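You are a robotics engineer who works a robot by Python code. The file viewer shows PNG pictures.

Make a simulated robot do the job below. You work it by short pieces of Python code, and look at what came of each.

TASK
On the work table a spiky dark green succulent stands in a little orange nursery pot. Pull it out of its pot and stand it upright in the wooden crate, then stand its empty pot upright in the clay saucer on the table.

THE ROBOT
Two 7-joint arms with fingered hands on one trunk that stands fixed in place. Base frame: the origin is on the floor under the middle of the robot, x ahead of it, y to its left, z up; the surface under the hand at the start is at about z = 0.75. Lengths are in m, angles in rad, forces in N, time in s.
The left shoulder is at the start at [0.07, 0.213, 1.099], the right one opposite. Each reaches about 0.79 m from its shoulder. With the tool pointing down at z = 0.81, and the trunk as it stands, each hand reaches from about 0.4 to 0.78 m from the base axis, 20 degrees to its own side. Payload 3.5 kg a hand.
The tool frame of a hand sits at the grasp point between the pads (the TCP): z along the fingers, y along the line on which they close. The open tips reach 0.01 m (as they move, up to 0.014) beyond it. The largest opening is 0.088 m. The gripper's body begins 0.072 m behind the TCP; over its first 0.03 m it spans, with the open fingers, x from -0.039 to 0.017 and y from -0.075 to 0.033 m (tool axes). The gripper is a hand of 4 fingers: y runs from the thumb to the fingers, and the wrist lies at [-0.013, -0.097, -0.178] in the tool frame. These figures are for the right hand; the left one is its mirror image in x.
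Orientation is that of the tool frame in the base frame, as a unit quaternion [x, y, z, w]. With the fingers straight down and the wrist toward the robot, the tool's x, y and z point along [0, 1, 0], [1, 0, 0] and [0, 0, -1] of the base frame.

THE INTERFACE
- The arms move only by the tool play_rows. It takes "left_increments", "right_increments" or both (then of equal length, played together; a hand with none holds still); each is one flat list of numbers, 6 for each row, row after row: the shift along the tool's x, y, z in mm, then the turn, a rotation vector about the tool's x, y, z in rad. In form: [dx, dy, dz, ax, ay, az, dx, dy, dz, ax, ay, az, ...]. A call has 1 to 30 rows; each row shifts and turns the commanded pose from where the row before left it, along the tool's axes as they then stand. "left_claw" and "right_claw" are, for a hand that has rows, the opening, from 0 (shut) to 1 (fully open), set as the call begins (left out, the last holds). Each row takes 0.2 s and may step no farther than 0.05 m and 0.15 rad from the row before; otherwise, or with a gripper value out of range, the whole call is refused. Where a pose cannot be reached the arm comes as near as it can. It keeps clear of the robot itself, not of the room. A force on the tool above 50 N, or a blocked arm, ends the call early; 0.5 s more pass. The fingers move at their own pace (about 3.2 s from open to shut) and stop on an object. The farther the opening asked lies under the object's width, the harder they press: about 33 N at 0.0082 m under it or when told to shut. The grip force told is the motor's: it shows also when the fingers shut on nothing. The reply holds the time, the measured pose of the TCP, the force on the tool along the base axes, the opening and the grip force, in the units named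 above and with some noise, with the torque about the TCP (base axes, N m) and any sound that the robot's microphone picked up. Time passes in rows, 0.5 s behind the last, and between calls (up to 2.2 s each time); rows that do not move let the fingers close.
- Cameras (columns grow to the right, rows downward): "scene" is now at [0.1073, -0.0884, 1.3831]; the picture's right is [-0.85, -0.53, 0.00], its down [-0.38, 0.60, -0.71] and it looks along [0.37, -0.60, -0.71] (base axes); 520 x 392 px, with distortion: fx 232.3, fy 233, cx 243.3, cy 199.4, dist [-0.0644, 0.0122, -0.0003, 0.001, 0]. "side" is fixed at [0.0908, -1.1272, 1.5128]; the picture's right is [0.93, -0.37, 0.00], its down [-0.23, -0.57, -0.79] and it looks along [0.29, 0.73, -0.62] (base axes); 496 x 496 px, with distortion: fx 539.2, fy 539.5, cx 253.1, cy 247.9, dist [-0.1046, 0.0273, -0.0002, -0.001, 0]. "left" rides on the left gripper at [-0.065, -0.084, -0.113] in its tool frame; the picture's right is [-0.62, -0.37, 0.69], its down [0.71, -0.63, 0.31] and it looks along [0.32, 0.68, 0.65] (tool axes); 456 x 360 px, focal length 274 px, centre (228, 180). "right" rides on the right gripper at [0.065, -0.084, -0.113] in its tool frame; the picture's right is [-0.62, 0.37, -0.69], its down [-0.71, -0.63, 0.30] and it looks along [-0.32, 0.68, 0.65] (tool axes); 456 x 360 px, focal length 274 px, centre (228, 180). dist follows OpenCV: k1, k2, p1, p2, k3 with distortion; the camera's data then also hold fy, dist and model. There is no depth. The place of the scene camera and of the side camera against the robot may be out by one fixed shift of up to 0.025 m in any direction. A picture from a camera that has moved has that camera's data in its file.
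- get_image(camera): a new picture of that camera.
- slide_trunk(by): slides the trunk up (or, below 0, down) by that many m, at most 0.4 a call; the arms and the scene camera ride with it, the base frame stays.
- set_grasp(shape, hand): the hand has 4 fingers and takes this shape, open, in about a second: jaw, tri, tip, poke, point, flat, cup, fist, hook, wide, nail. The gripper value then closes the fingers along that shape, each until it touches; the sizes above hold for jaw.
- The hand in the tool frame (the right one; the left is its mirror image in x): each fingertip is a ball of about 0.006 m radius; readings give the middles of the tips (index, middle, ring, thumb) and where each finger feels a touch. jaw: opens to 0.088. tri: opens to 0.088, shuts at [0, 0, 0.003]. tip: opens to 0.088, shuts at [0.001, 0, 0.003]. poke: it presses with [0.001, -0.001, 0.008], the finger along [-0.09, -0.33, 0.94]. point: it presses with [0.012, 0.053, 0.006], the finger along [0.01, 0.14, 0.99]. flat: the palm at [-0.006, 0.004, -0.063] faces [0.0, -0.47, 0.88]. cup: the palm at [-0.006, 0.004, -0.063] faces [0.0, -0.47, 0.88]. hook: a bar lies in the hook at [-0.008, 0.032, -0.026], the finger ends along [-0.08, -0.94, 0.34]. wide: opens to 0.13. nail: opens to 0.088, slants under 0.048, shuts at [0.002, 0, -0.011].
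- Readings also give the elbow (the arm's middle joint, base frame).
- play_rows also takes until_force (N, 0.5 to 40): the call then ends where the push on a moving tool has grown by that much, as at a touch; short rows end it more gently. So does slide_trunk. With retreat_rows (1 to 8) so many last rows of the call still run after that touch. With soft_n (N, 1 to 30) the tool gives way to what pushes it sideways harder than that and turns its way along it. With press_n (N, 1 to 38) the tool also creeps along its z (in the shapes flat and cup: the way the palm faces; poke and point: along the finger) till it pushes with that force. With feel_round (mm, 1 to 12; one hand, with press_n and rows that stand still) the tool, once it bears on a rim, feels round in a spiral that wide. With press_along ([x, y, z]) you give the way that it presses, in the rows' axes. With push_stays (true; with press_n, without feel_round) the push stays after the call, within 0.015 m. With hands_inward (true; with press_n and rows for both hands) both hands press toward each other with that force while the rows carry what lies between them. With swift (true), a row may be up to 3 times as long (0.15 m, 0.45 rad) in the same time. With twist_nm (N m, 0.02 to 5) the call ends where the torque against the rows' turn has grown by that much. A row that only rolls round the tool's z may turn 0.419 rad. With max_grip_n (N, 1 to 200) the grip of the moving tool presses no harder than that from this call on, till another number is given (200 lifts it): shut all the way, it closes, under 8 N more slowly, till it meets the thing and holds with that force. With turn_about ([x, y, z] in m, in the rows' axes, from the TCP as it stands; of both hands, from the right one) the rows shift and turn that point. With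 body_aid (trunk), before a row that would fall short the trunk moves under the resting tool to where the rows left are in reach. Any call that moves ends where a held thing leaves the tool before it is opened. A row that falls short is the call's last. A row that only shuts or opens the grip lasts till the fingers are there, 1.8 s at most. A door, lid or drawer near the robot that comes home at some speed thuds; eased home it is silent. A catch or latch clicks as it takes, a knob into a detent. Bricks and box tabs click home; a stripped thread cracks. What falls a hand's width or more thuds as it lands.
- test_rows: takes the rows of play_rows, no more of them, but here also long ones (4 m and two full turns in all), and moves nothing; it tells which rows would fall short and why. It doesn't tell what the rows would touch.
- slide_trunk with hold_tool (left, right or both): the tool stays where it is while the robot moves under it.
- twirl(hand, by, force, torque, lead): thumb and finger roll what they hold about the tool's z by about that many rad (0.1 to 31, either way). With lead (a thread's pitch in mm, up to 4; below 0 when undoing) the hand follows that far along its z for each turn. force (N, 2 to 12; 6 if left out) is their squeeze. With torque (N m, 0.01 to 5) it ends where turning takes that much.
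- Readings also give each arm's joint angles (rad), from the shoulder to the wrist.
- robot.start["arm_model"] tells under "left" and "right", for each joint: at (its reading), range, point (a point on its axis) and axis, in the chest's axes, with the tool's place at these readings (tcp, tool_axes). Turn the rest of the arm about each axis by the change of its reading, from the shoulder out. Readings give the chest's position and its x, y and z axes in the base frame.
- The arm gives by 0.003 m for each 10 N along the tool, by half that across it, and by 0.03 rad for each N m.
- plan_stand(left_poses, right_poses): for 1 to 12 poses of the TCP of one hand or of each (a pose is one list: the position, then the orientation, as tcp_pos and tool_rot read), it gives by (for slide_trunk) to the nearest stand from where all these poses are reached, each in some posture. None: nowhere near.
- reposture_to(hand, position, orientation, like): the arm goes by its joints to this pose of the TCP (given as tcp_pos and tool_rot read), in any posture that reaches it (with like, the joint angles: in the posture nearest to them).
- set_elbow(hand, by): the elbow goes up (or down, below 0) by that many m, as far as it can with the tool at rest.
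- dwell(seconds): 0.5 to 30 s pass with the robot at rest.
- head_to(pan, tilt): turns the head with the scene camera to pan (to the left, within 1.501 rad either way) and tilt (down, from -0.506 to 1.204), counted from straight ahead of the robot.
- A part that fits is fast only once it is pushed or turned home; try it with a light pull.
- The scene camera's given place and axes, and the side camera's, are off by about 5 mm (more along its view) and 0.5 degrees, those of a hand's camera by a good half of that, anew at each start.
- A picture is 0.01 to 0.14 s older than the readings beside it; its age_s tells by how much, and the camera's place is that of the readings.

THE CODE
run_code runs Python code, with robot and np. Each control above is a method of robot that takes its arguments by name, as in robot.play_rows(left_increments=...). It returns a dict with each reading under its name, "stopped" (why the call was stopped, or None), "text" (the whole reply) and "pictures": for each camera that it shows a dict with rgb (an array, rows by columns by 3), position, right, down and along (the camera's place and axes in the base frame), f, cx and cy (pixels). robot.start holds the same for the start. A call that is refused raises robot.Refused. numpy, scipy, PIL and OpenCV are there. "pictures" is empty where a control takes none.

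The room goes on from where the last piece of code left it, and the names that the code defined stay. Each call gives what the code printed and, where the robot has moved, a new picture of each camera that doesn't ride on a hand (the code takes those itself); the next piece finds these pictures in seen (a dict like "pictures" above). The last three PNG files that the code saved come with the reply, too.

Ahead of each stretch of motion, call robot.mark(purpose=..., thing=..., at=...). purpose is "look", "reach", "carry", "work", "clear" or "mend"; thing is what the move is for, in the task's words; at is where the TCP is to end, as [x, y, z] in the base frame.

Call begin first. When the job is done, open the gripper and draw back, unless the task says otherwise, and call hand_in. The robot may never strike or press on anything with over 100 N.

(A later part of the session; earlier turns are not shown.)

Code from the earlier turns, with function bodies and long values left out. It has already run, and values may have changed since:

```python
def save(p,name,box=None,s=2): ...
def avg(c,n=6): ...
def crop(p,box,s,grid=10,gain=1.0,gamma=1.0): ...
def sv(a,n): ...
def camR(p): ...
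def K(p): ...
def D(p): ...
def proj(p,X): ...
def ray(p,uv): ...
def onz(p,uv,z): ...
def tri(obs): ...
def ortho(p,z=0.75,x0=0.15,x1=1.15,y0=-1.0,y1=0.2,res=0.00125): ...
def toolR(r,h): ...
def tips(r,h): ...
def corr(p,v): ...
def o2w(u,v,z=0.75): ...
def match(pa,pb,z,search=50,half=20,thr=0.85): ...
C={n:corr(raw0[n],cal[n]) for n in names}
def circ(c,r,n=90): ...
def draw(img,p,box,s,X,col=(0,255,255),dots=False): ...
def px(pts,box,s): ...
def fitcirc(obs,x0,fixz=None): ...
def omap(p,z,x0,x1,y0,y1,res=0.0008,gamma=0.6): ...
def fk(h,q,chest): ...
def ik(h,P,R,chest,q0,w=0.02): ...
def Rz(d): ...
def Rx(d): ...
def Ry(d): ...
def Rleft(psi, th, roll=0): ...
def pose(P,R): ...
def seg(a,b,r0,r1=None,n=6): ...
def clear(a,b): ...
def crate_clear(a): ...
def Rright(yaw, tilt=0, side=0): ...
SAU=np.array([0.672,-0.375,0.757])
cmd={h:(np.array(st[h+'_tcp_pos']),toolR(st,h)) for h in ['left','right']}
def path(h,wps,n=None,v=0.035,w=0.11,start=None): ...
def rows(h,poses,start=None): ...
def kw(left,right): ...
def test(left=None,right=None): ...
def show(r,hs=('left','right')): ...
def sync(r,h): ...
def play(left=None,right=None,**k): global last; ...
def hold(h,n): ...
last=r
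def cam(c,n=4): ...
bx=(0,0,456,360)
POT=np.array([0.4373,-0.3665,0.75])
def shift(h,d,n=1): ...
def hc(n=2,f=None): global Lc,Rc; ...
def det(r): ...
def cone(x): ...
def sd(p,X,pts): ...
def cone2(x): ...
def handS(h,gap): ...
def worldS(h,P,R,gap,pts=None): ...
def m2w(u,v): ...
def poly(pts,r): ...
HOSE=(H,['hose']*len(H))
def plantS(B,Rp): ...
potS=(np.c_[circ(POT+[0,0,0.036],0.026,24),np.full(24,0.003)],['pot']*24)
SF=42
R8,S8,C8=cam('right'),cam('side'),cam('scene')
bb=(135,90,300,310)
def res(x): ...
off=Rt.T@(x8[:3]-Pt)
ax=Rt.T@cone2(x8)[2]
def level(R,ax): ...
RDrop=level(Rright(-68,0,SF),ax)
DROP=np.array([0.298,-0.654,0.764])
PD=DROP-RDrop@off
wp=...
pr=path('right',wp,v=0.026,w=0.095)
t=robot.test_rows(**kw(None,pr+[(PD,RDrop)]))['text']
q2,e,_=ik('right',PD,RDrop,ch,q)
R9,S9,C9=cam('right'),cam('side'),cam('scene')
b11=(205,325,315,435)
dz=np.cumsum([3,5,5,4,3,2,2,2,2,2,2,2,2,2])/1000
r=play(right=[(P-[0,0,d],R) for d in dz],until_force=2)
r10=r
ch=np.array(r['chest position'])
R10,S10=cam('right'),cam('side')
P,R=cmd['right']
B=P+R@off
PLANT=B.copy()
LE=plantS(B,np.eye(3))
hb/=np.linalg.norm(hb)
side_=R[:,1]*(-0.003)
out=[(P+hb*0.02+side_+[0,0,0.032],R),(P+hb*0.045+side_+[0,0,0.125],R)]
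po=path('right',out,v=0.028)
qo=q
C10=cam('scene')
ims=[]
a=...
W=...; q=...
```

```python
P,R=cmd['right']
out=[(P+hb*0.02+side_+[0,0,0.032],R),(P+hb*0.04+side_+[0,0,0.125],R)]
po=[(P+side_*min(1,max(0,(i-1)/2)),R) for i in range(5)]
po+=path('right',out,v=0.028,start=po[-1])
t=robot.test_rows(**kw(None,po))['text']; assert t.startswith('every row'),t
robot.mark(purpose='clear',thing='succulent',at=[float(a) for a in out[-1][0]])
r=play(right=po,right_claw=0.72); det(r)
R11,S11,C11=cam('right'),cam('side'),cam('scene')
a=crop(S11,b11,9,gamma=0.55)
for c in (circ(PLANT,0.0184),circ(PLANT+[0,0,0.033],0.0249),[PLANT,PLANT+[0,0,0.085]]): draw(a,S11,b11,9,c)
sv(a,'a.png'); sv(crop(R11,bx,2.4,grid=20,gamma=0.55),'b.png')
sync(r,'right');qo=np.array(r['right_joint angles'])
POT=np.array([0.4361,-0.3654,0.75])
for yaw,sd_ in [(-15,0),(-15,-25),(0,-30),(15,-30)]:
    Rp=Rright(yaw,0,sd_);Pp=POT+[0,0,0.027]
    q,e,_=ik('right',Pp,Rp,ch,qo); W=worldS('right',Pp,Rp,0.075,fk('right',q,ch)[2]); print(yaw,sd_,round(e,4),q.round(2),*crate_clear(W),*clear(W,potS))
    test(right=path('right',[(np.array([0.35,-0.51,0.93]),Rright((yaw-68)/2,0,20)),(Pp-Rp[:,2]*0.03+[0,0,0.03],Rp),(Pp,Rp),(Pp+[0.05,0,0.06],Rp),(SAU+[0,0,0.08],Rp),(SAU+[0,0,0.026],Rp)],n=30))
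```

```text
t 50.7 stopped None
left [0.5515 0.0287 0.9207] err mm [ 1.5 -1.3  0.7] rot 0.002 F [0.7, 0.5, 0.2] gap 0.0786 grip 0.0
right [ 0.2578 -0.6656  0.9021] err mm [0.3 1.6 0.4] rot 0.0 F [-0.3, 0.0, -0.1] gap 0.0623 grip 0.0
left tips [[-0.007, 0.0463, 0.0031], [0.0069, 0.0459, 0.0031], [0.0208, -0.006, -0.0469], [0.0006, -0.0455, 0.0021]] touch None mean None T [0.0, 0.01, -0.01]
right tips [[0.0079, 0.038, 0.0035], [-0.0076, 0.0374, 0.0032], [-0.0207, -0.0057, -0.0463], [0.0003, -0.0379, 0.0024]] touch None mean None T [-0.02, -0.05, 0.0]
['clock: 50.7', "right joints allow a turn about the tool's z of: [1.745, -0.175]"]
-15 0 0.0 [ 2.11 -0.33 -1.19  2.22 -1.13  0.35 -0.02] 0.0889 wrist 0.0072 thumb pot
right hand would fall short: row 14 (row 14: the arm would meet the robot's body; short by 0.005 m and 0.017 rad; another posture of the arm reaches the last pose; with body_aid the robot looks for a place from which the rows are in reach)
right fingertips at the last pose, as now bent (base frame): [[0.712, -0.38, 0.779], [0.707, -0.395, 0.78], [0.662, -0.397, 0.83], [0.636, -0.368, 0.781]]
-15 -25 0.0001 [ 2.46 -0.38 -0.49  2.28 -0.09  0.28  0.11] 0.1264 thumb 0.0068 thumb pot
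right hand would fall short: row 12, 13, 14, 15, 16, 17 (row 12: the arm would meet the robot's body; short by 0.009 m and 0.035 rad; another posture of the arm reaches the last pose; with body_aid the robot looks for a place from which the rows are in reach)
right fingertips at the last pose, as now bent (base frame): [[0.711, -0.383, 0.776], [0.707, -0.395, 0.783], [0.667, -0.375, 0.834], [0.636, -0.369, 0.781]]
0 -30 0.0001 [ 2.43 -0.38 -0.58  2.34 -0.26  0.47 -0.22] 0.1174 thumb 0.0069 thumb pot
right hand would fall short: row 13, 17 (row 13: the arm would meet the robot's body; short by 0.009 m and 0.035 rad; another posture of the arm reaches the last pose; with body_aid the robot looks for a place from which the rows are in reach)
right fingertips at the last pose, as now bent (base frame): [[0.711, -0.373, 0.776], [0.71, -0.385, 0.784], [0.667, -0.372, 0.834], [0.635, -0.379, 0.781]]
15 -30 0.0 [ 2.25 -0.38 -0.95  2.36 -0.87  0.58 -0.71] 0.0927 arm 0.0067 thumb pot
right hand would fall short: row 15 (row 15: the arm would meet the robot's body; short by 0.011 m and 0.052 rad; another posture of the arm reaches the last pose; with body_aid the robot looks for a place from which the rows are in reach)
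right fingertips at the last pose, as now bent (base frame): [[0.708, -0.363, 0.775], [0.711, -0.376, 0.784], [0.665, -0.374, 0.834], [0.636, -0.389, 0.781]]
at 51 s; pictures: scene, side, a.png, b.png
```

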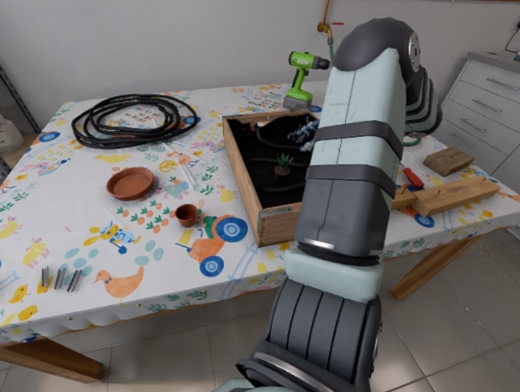

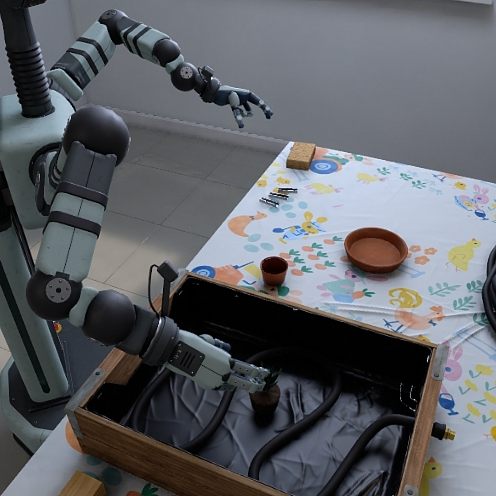

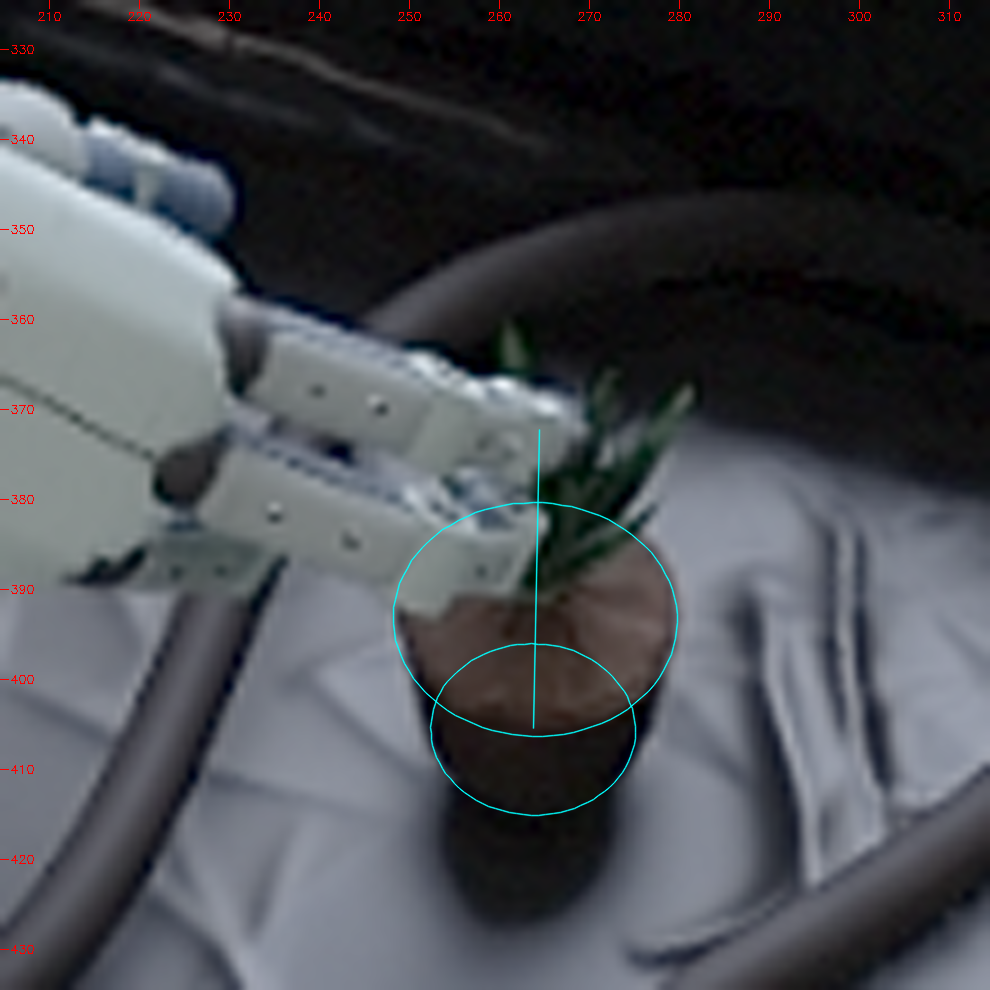

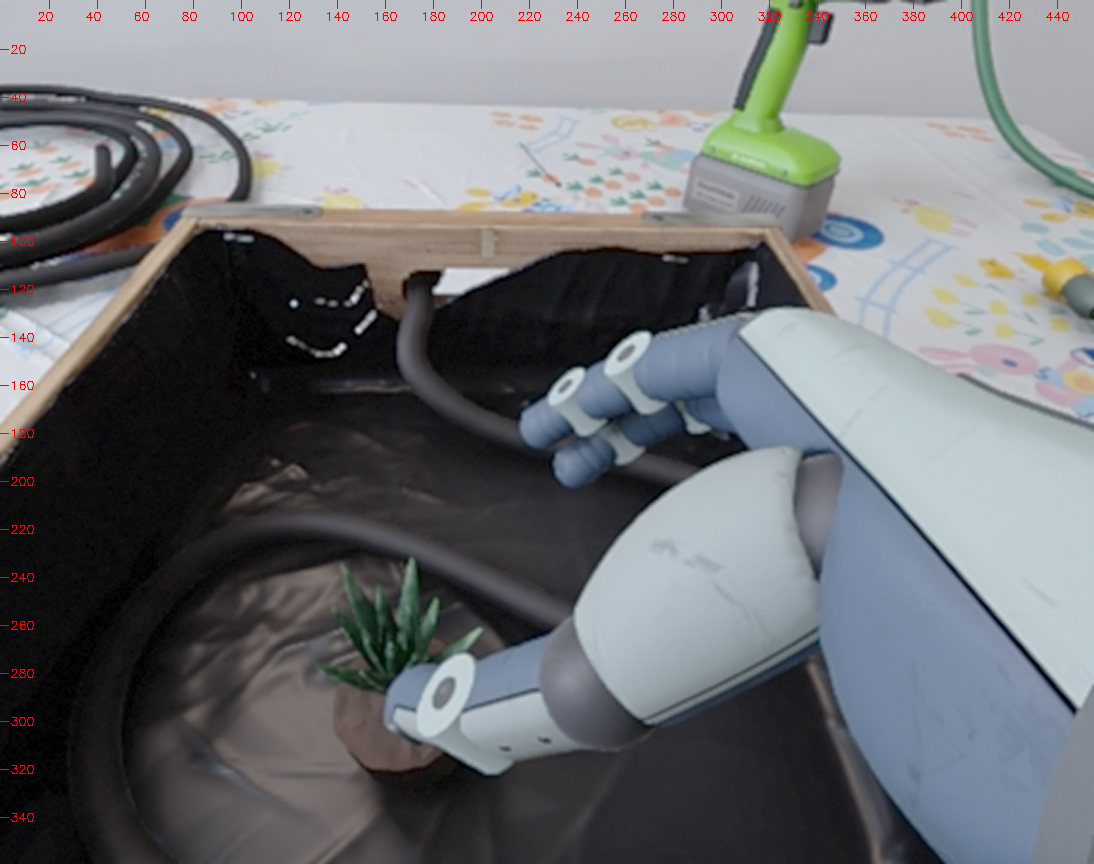

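```python
for yaw,sd_ in [(0,0),(-10,12),(15,-15),(25,-25),(30,-30),(40,-30)]:
    Rp=Rright(yaw,0,sd_);Pp=POT+[0,0,0.027]
    q,e,_=ik('right',Pp,Rp,ch,qo); W=worldS('right',Pp,Rp,0.075,fk('right',q,ch)[2]); print(yaw,sd_,round(e,4),q.round(2),*crate_clear(W),*clear(W,potS))
    Rs=Rright(min(yaw,5),0,sd_)
    pa=path('right',[(np.array([0.35,-0.51,0.935]),Rright((yaw-68)/2+5,0,20)),(Pp-Rp[:,2]*0.01+[0,0,0.04],Rp),(Pp,Rp)],n=21)
    pb=path('right',[(Pp+[0.04,0,0.055],Rp),(SAU+[-0.02,0,0.075],Rs),(SAU+[0,0,0.026],Rs)],n=9,start=pa[-1])
    print('   ',robot.test_rows(**kw(None,pa+pb))['text'].split('\n')[0])
```

```text
0 0 0.0 [ 2.15 -0.18 -1.17  2.15 -1.25  0.28 -0.37] 0.0771 wrist 0.0069 thumb pot
    every row is in reach
-10 12 0.0 [ 2.18 -0.06 -1.13  2.13 -1.27  0.25 -0.21] 0.0599 wrist 0.0053 ring pot
    every row is in reach
15 -15 0.0 [ 2.14 -0.26 -1.17  2.22 -1.25  0.37 -0.72] 0.0839 wrist 0.0063 thumb pot
    every row is in reach
25 -25 0.0 [ 2.15 -0.25 -1.13  2.29 -1.26  0.47 -1.03] 0.0771 arm 0.0064 thumb pot
    every row is in reach
30 -30 0.0 [ 2.17 -0.21 -1.09  2.32 -1.27  0.52 -1.22] 0.0699 arm 0.0065 thumb pot
    every row is in reach
40 -30 0.0 [ 2.21 -0.07 -1.08  2.27 -1.35  0.4  -1.48] 0.0517 cam 0.0059 thumb pot
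    every row is in reach
at 51 s; pictures: scene, side
```

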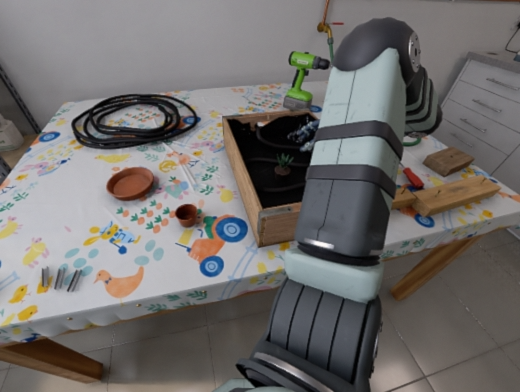

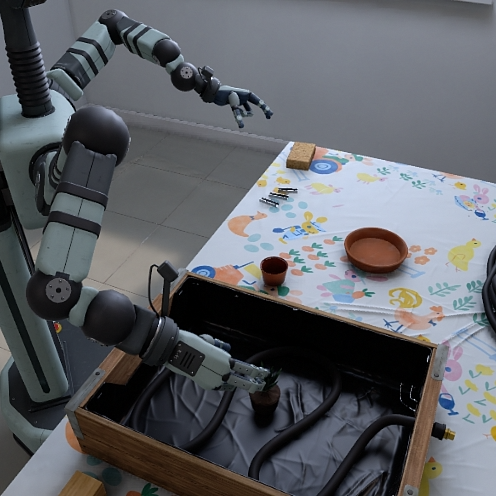

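```python
Rp=Rright(-10,0,12);Pp=POT+[0,0,0.029]
pa=path('right',[(np.array([0.35,-0.51,0.935]),Rright(-34,0,22)),(Pp+[0,0,0.045],Rp)])
q=qo;m=[]
for p,rr in pa:
    q,e,_=ik('right',p,rr,ch,q); W=worldS('right',p,rr,0.078,fk('right',q,ch)[2]); m.append((crate_clear(W)[0],clear(W,LE)[0]))
print(len(pa),np.min(m,0)); assert np.min(m)>0.025
t=robot.test_rows(**kw(None,pa+[(Pp,Rp)]))['text']; assert t.startswith('every row'),t
robot.mark(purpose='reach',thing='empty pot',at=[float(a) for a in Pp])
r=play(right=pa,right_claw=0.88)
R12=cam('right')
a=crop(R12,bx,2.4,grid=20,gamma=0.7); draw(a,R12,bx,2.4,circ(POT+[0,0,0.0387],0.0284)); draw(a,R12,bx,2.4,circ(POT,0.0214));draw(a,R12,bx,2.4,circ([0.6715,-0.3752,0.7784],0.0692)); sv(a,'a.png')
```

```text
17 [0.0533 0.0579]
t 55.2 stopped None
left [0.5505 0.0283 0.9215] err mm [ 0.5 -1.7  1.5] rot 0.002 F [0.1, 0.6, 0.8] gap 0.0786 grip 0.1
right [ 0.4377 -0.368   0.8229] err mm [ 1.6 -2.6 -1.1] rot 0.003 F [0.5, -0.3, -0.3] gap 0.0762 grip 0.2
at 55 s; pictures: scene, side, a.png
```

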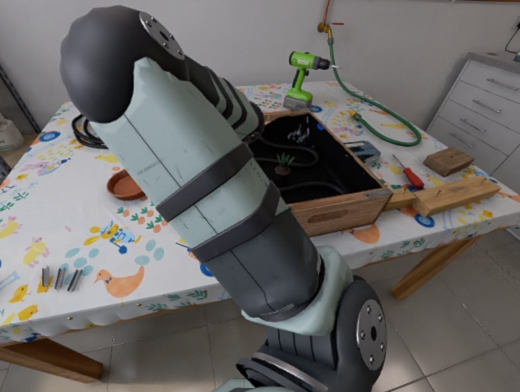

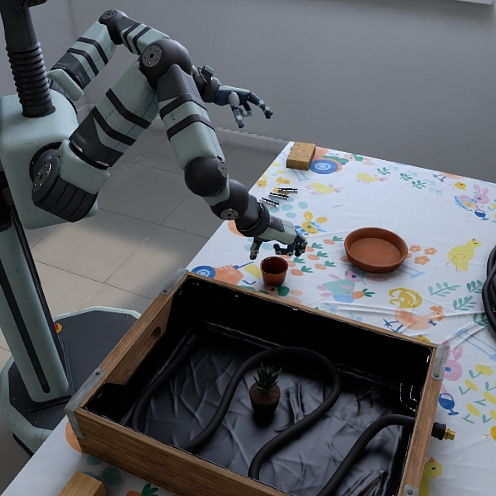

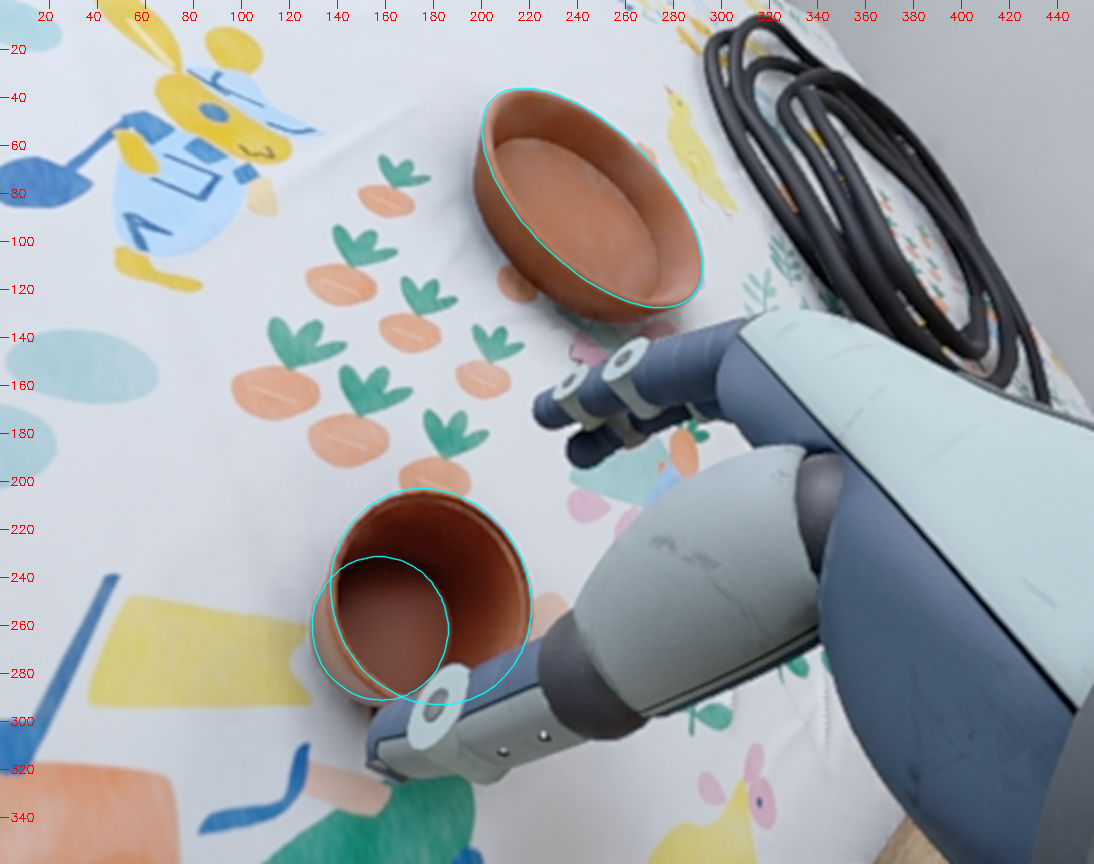

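```python
sync(last,'right')
POT=np.array([0.4353,-0.3653,0.75]);Pp=POT+[0,-0.0006,0.0285]
r=play(right=path('right',[(Pp+[0,0,0.025],Rp),(Pp,Rp)],n=6))
err=Pp-np.array(r['right_tcp_pos']); assert np.linalg.norm(err)<0.004 and not r['stopped']
r=play(right=shift('right',err*(np.linalg.norm(err)>0.0015))*9,right_claw=0,max_grip_n=6); det(r)
R13,S13=cam('right'),cam('side')
a=crop(R13,bx,2.4,grid=20,gamma=0.7); draw(a,R13,bx,2.4,circ(POT+[0,0,0.0387],0.0284)); draw(a,R13,bx,2.4,circ(POT,0.0214)); sv(a,'a.png')
b_=(240,230,310,300);a=crop(S13,b_,12,gamma=0.7); draw(a,S13,b_,12,circ(POT+[0,0,0.0387],0.0284)); draw(a,S13,b_,12,circ(POT,0.0214)); sv(a,'b.png')
```

```text
t 56.9 stopped None
left [0.5504 0.0283 0.9215] err mm [ 0.4 -1.7  1.5] rot 0.002 F [-0.9, 0.2, -0.2] gap 0.0786 grip 0.0
right [ 0.435  -0.3665  0.7784] err mm [-0.3 -0.6 -0.1] rot 0.003 F [-0.3, -1.2, -0.2] gap 0.0762 grip 0.0
t 60.0 stopped None
left [0.5504 0.0283 0.9215] err mm [ 0.4 -1.7  1.5] rot 0.002 F [-1.3, 0.3, -0.1] gap 0.0786 grip 0.1
right [ 0.4355 -0.3651  0.7782] err mm [ 0.2  0.8 -0.3] rot 0.003 F [0.3, 0.1, 0.3] gap 0.0463 grip 6.0
left tips [[-0.007, 0.0463, 0.0031], [0.0069, 0.0459, 0.0031], [0.0208, -0.006, -0.0469], [0.0006, -0.0455, 0.0021]] touch None mean [0.05, 0.0, -0.09] T [0.0, -0.01, -0.02]
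right tips [[0.007, 0.0302, 0.0025], [-0.0069, 0.0299, 0.0032], [-0.0217, -0.0035, -0.0539], [0.0002, -0.0291, 0.0016]] touch [[0.0067, 0.0261, 0.004], [-0.0074, 0.0251, 0.0025], None, [-0.0003, -0.0251, 0.0017]] mean [0.13, -0.14, 0.15] T [0.0, -0.01, 0.03]
['clock: 60.0', "right joints allow a turn about the tool's z of: [0.524, -2.094]"]
at 60 s; pictures: scene, side, a.png, b.png
```

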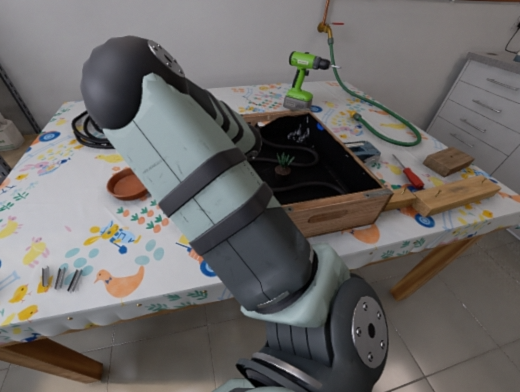

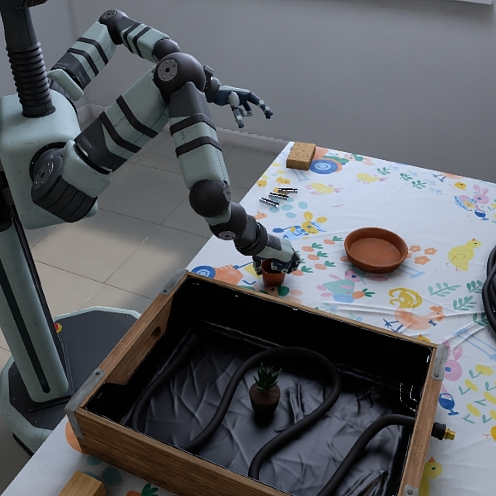

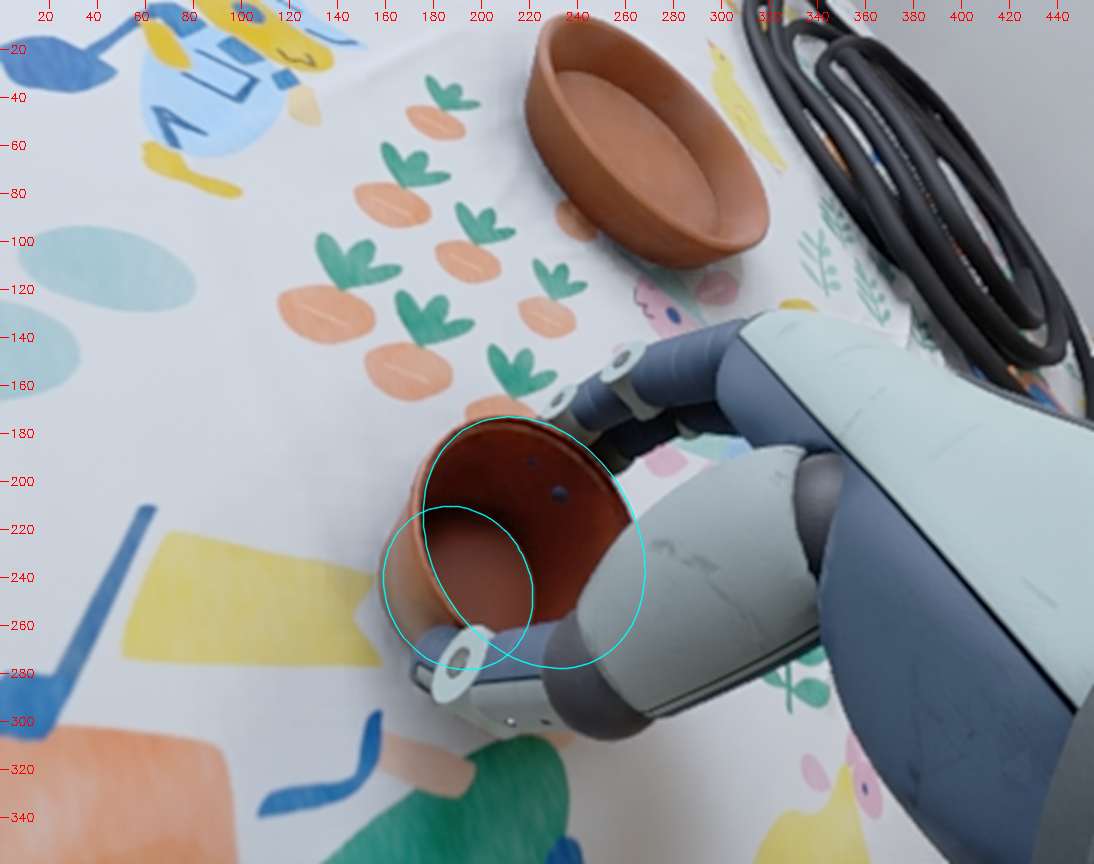

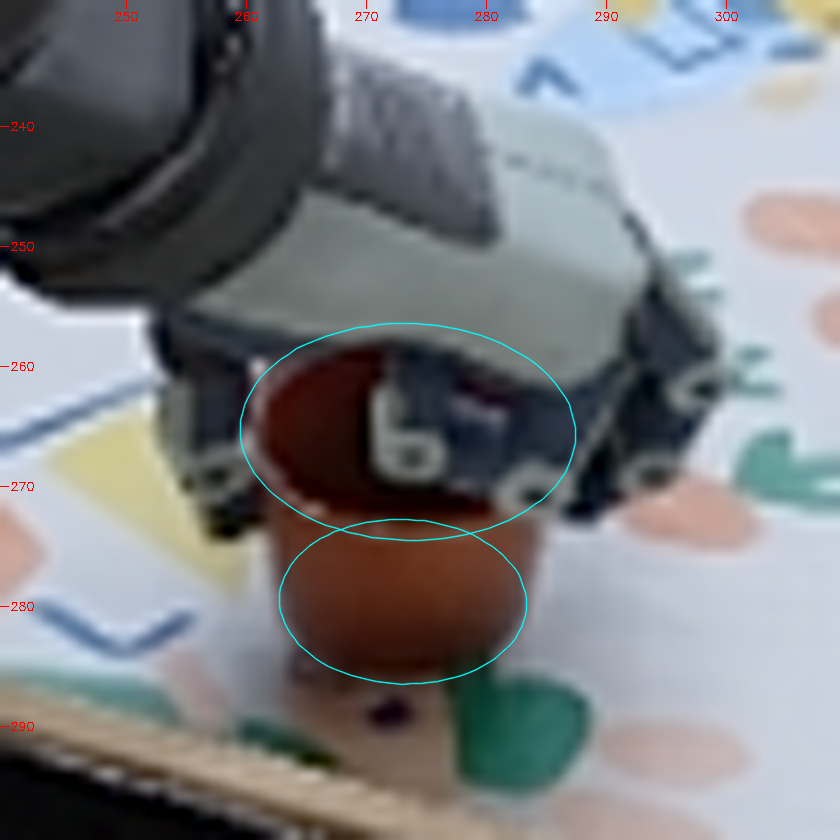

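```python
sync(last,'right');P,R=cmd['right']
PS=SAU+[0,0,0.0282]
Rs=Rright(-12,0,12)
pb=path('right',[(P+[0.008,0,0.03],Rp),(np.array([0.54,-0.37,0.842]),Rp),(PS+[-0.018,0,0.045],Rs),(PS+[0,0,0.012],Rs)],v=0.025)
print(np.array([p for p,_ in pb]))
t=robot.test_rows(**kw(None,pb+[(PS,Rs)]))['text']; assert t.startswith('every row'),t
robot.mark(purpose='carry',thing='empty pot',at=[float(a) for a in PS])
r=play(right=pb); det(r)
R14,S14=cam('right'),cam('side')
bb2=(130,140,300,310)
sv(np.hstack([crop(R13,bb2,4,gamma=0.6,grid=20),crop(R14,bb2,4,gamma=0.6,grid=20)]),'a.png')
sv(crop(S14,(330,195,420,285),10,gamma=0.7),'b.png')
```

```text
[[ 0.4359 -0.3651  0.7823]
 [ 0.4382 -0.3651  0.7945]
 [ 0.4442 -0.3651  0.8092]
 [ 0.4578 -0.3656  0.8204]
 [ 0.4784 -0.3667  0.83  ]
 [ 0.5027 -0.368   0.8372]
 [ 0.5272 -0.3694  0.8413]
 [ 0.5494 -0.3705  0.8419]
 [ 0.5732 -0.3717  0.8412]
 [ 0.5978 -0.3729  0.8395]
 [ 0.6212 -0.374   0.837 ]
 [ 0.6415 -0.3748  0.8336]
 [ 0.6567 -0.375   0.8286]
 [ 0.6661 -0.375   0.8134]
 [ 0.6707 -0.375   0.8012]
 [ 0.672  -0.375   0.7972]]
t 63.7 stopped None
left [0.5504 0.0281 0.9216] err mm [ 0.4 -1.9  1.6] rot 0.002 F [-0.4, -0.1, -0.1] gap 0.0786 grip 0.1
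right [ 0.672  -0.3739  0.7987] err mm [0.  1.1 1.5] rot 0.007 F [-0.3, 0.3, 0.3] gap 0.0463 grip 6.7
left tips [[-0.007, 0.0463, 0.0031], [0.0069, 0.0459, 0.0031], [0.0208, -0.006, -0.0469], [0.0006, -0.0455, 0.0021]] touch None mean None T [-0.01, 0.01, 0.0]
right tips [[0.007, 0.0302, 0.0025], [-0.0069, 0.0299, 0.0032], [-0.0217, -0.0035, -0.0539], [0.0002, -0.0291, 0.0016]] touch [[0.0066, 0.0257, 0.0025], [-0.0072, 0.0255, 0.0021], None, [-0.0008, -0.0251, 0.0017]] mean None T [0.0, 0.0, 0.01]
['clock: 63.7', "right joints allow a turn about the tool's z of: [1.396, -0.349]"]
at 64 s; pictures: scene, side, a.png, b.png
```

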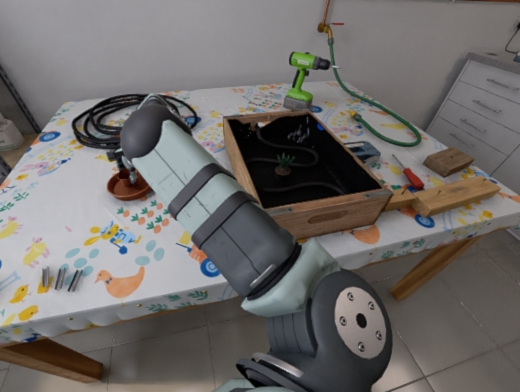

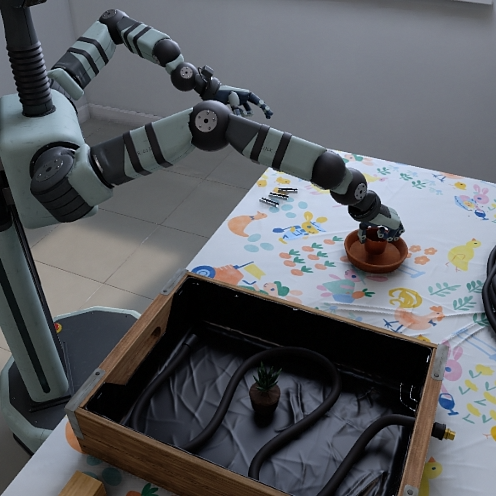

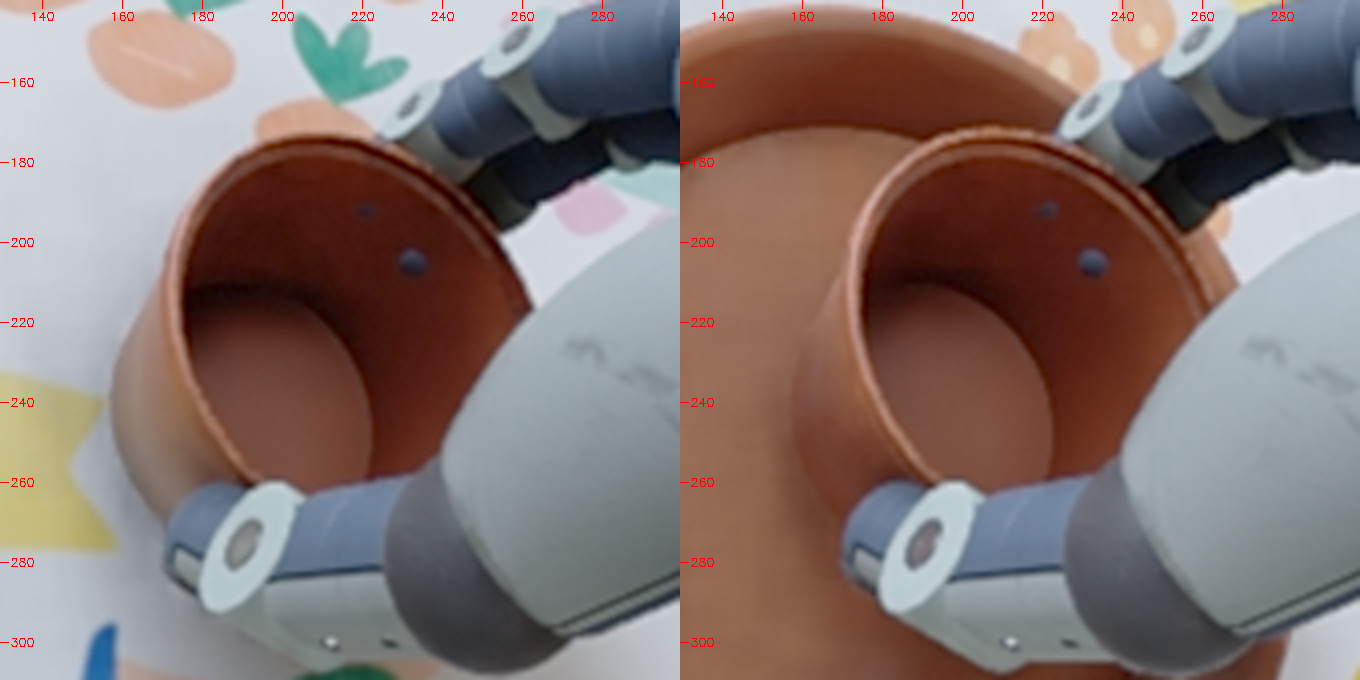

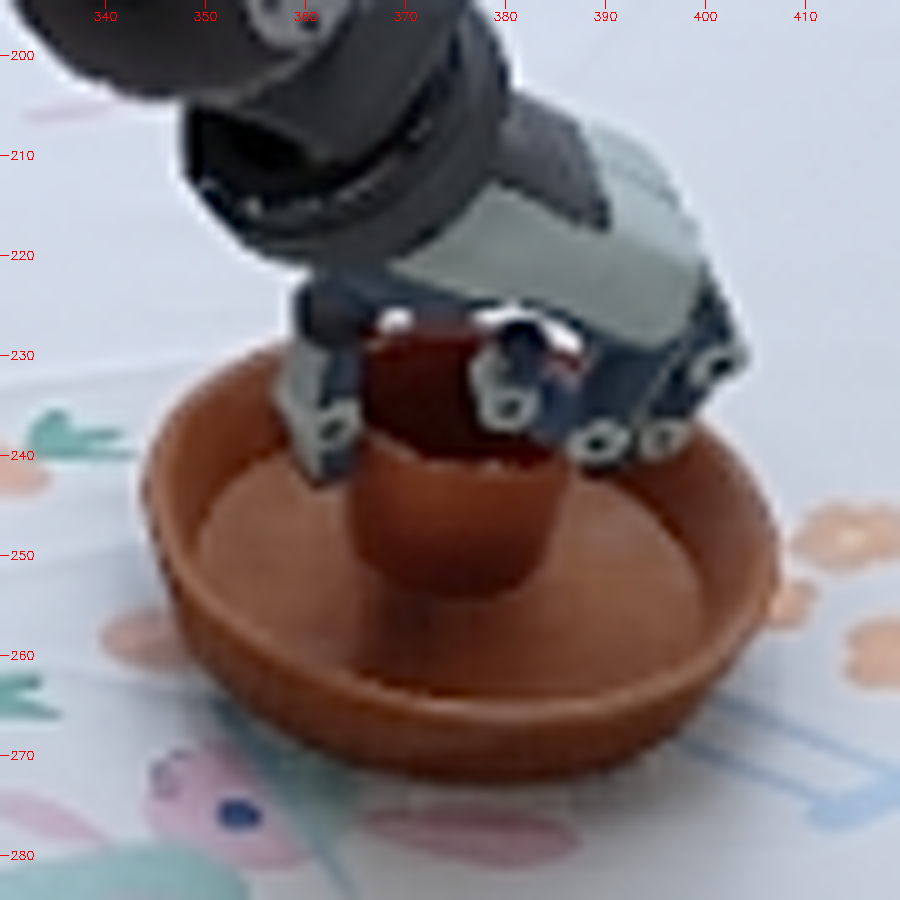

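```python
sync(last,'right');P,R=cmd['right']
dz=np.cumsum([3,3,2,2,2,1.5,1.5,1.5,1.5,1.5,1.5])/1000
r=play(right=[(P-[0,0,d],R) for d in dz],until_force=2); det(r)
R15,S15=cam('right'),cam('side')
sv(np.hstack([crop(R14,bb2,4,gamma=0.6,grid=20),crop(R15,bb2,4,gamma=0.6,grid=20)]),'a.png')
sv(crop(S15,(330,195,420,285),10,gamma=0.7),'b.png')
```

```text
t 65.7 stopped stopped in row 8 (right hand): the force on the tool changed by as much as was asked; the commanded pose now lies on the row's line, as far along as the tool got
left [0.5505 0.0284 0.9214] err mm [ 0.5 -1.6  1.4] rot 0.002 F [0.8, 0.3, 0.4] gap 0.0786 grip 0.1
right [ 0.6731 -0.3749  0.786 ] err mm [ 1.1 -1.   8.3] rot 0.0 F [0.2, -0.8, 0.9] gap 0.0453 grip 6.3
left tips [[-0.007, 0.0463, 0.0031], [0.0069, 0.0459, 0.0031], [0.0208, -0.006, -0.0469], [0.0006, -0.0455, 0.0021]] touch None mean None T [0.03, -0.01, -0.06]
right tips [[0.007, 0.0302, 0.0025], [-0.0077, 0.0289, 0.004], [-0.021, -0.0026, -0.0553], [0.0002, -0.0291, 0.0016]] touch [[0.0066, 0.0255, 0.0021], [-0.0071, 0.0246, 0.0022], None, [0.0004, -0.0252, 0.0015]] mean None T [-0.03, 0.0, 0.01]
['clock: 65.7', "right joints allow a turn about the tool's z of: [1.396, -0.349]", "stopped in row 8 (right hand): the force on the tool changed by as much as was asked; the commanded pose now lies on the row's line, as far along as the tool got"]
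at 66 s; pictures: scene, side, a.png, b.png
```

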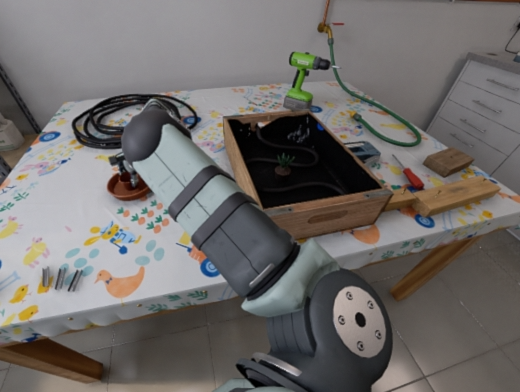

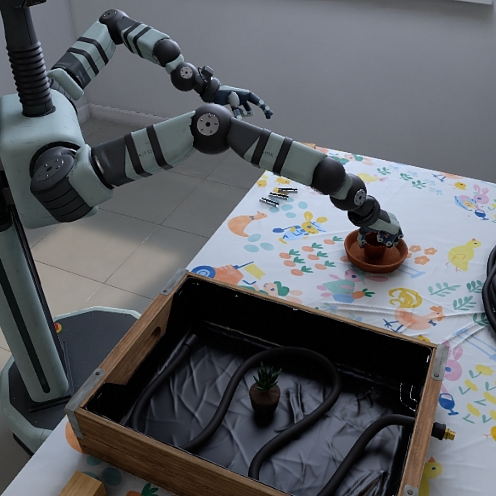

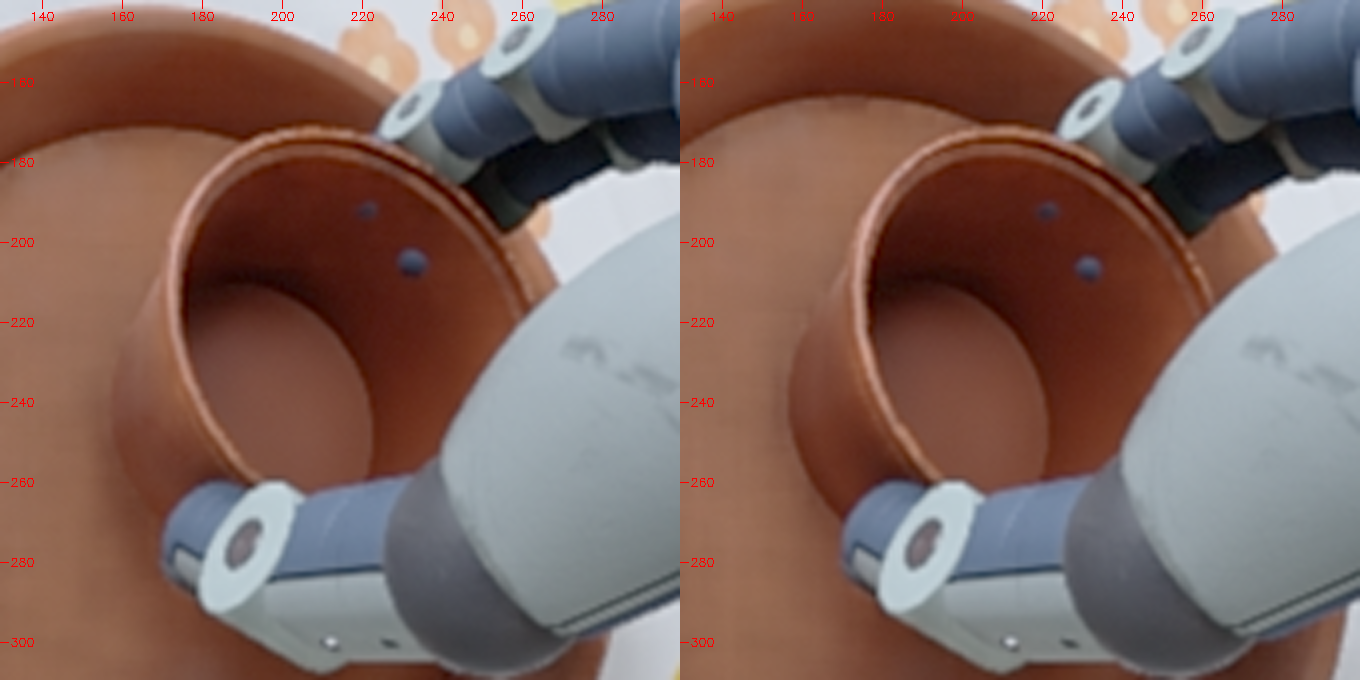

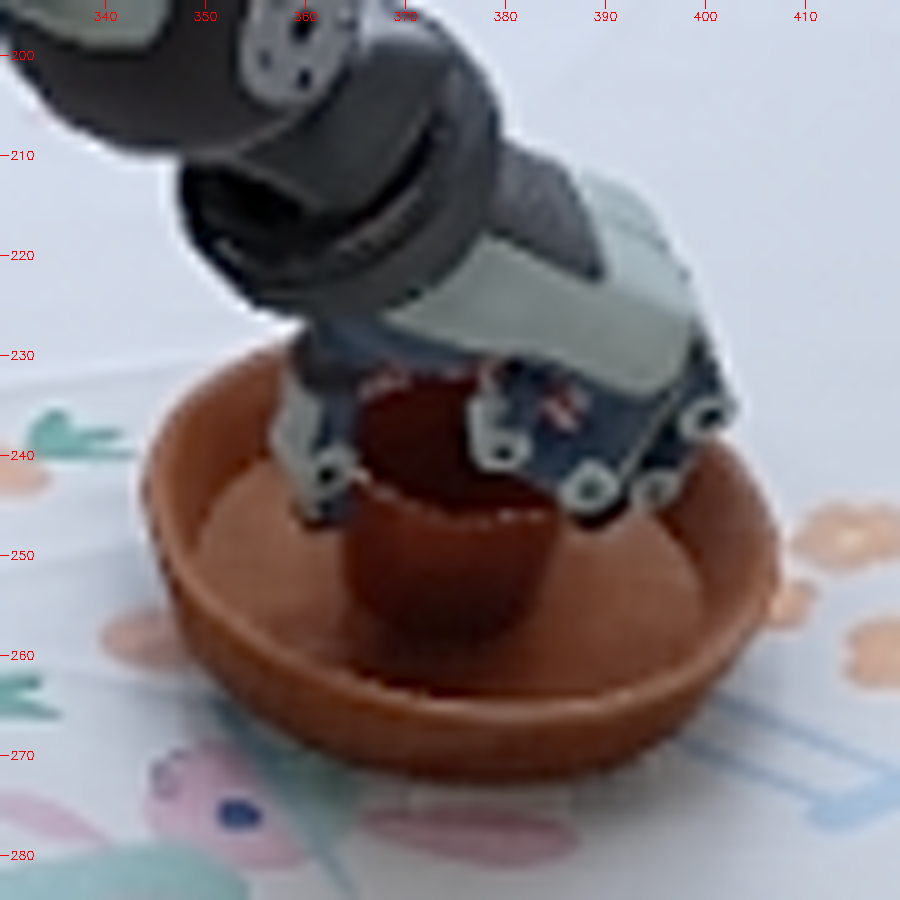

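```python
P,R=cmd['right']
END=np.array([0.57,-0.37,0.95])
po=hold('right',5)+path('right',[(P+[-0.001,0,0.045],R),(END,R)],v=0.03)
t=robot.test_rows(**kw(None,po))['text']; assert t.startswith('every row'),t
robot.mark(purpose='clear',thing='empty pot',at=[float(a) for a in END])
r=play(right=po,right_claw=0.88); det(r)
S16,C16,R16=cam('side'),cam('scene'),cam('right')
sv(np.hstack([crop(S16,(330,205,420,295),7,gamma=0.6),crop(S16,(220,345,310,435),7,gamma=0.55)]),'a.png')
sv(crop(R16,bx,2.4,grid=0,gamma=0.7),'b.png')
sv(np.hstack([crop(C['side'],(0,120,496,496),1.6,grid=0,gamma=0.7),crop(S16,(0,120,496,496),1.6,grid=0,gamma=0.7)]),'c.png')
```

```text
t 70.1 stopped None
left [0.5505 0.0283 0.9215] err mm [ 0.5 -1.7  1.5] rot 0.002 F [-0.3, -0.3, 0.3] gap 0.0786 grip 0.1
right [ 0.5701 -0.3707  0.9492] err mm [ 0.1 -0.7 -0.8] rot 0.003 F [0.3, 0.1, -0.5] gap 0.0782 grip 0.1
left tips [[-0.007, 0.0463, 0.0031], [0.0069, 0.0459, 0.0031], [0.0208, -0.006, -0.0469], [0.0006, -0.0455, 0.0021]] touch None mean None T [0.0, 0.0, 0.01]
right tips [[0.007, 0.0412, 0.0051], [-0.0077, 0.0442, 0.0027], [-0.0206, -0.0055, -0.0452], [-0.0003, -0.0462, 0.0023]] touch None mean None T [0.01, -0.01, 0.01]
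['clock: 70.1', "right joints allow a turn about the tool's z of: [2.094, -0.873]"]
at 70 s; pictures: scene, side, a.png, b.png, c.png
```

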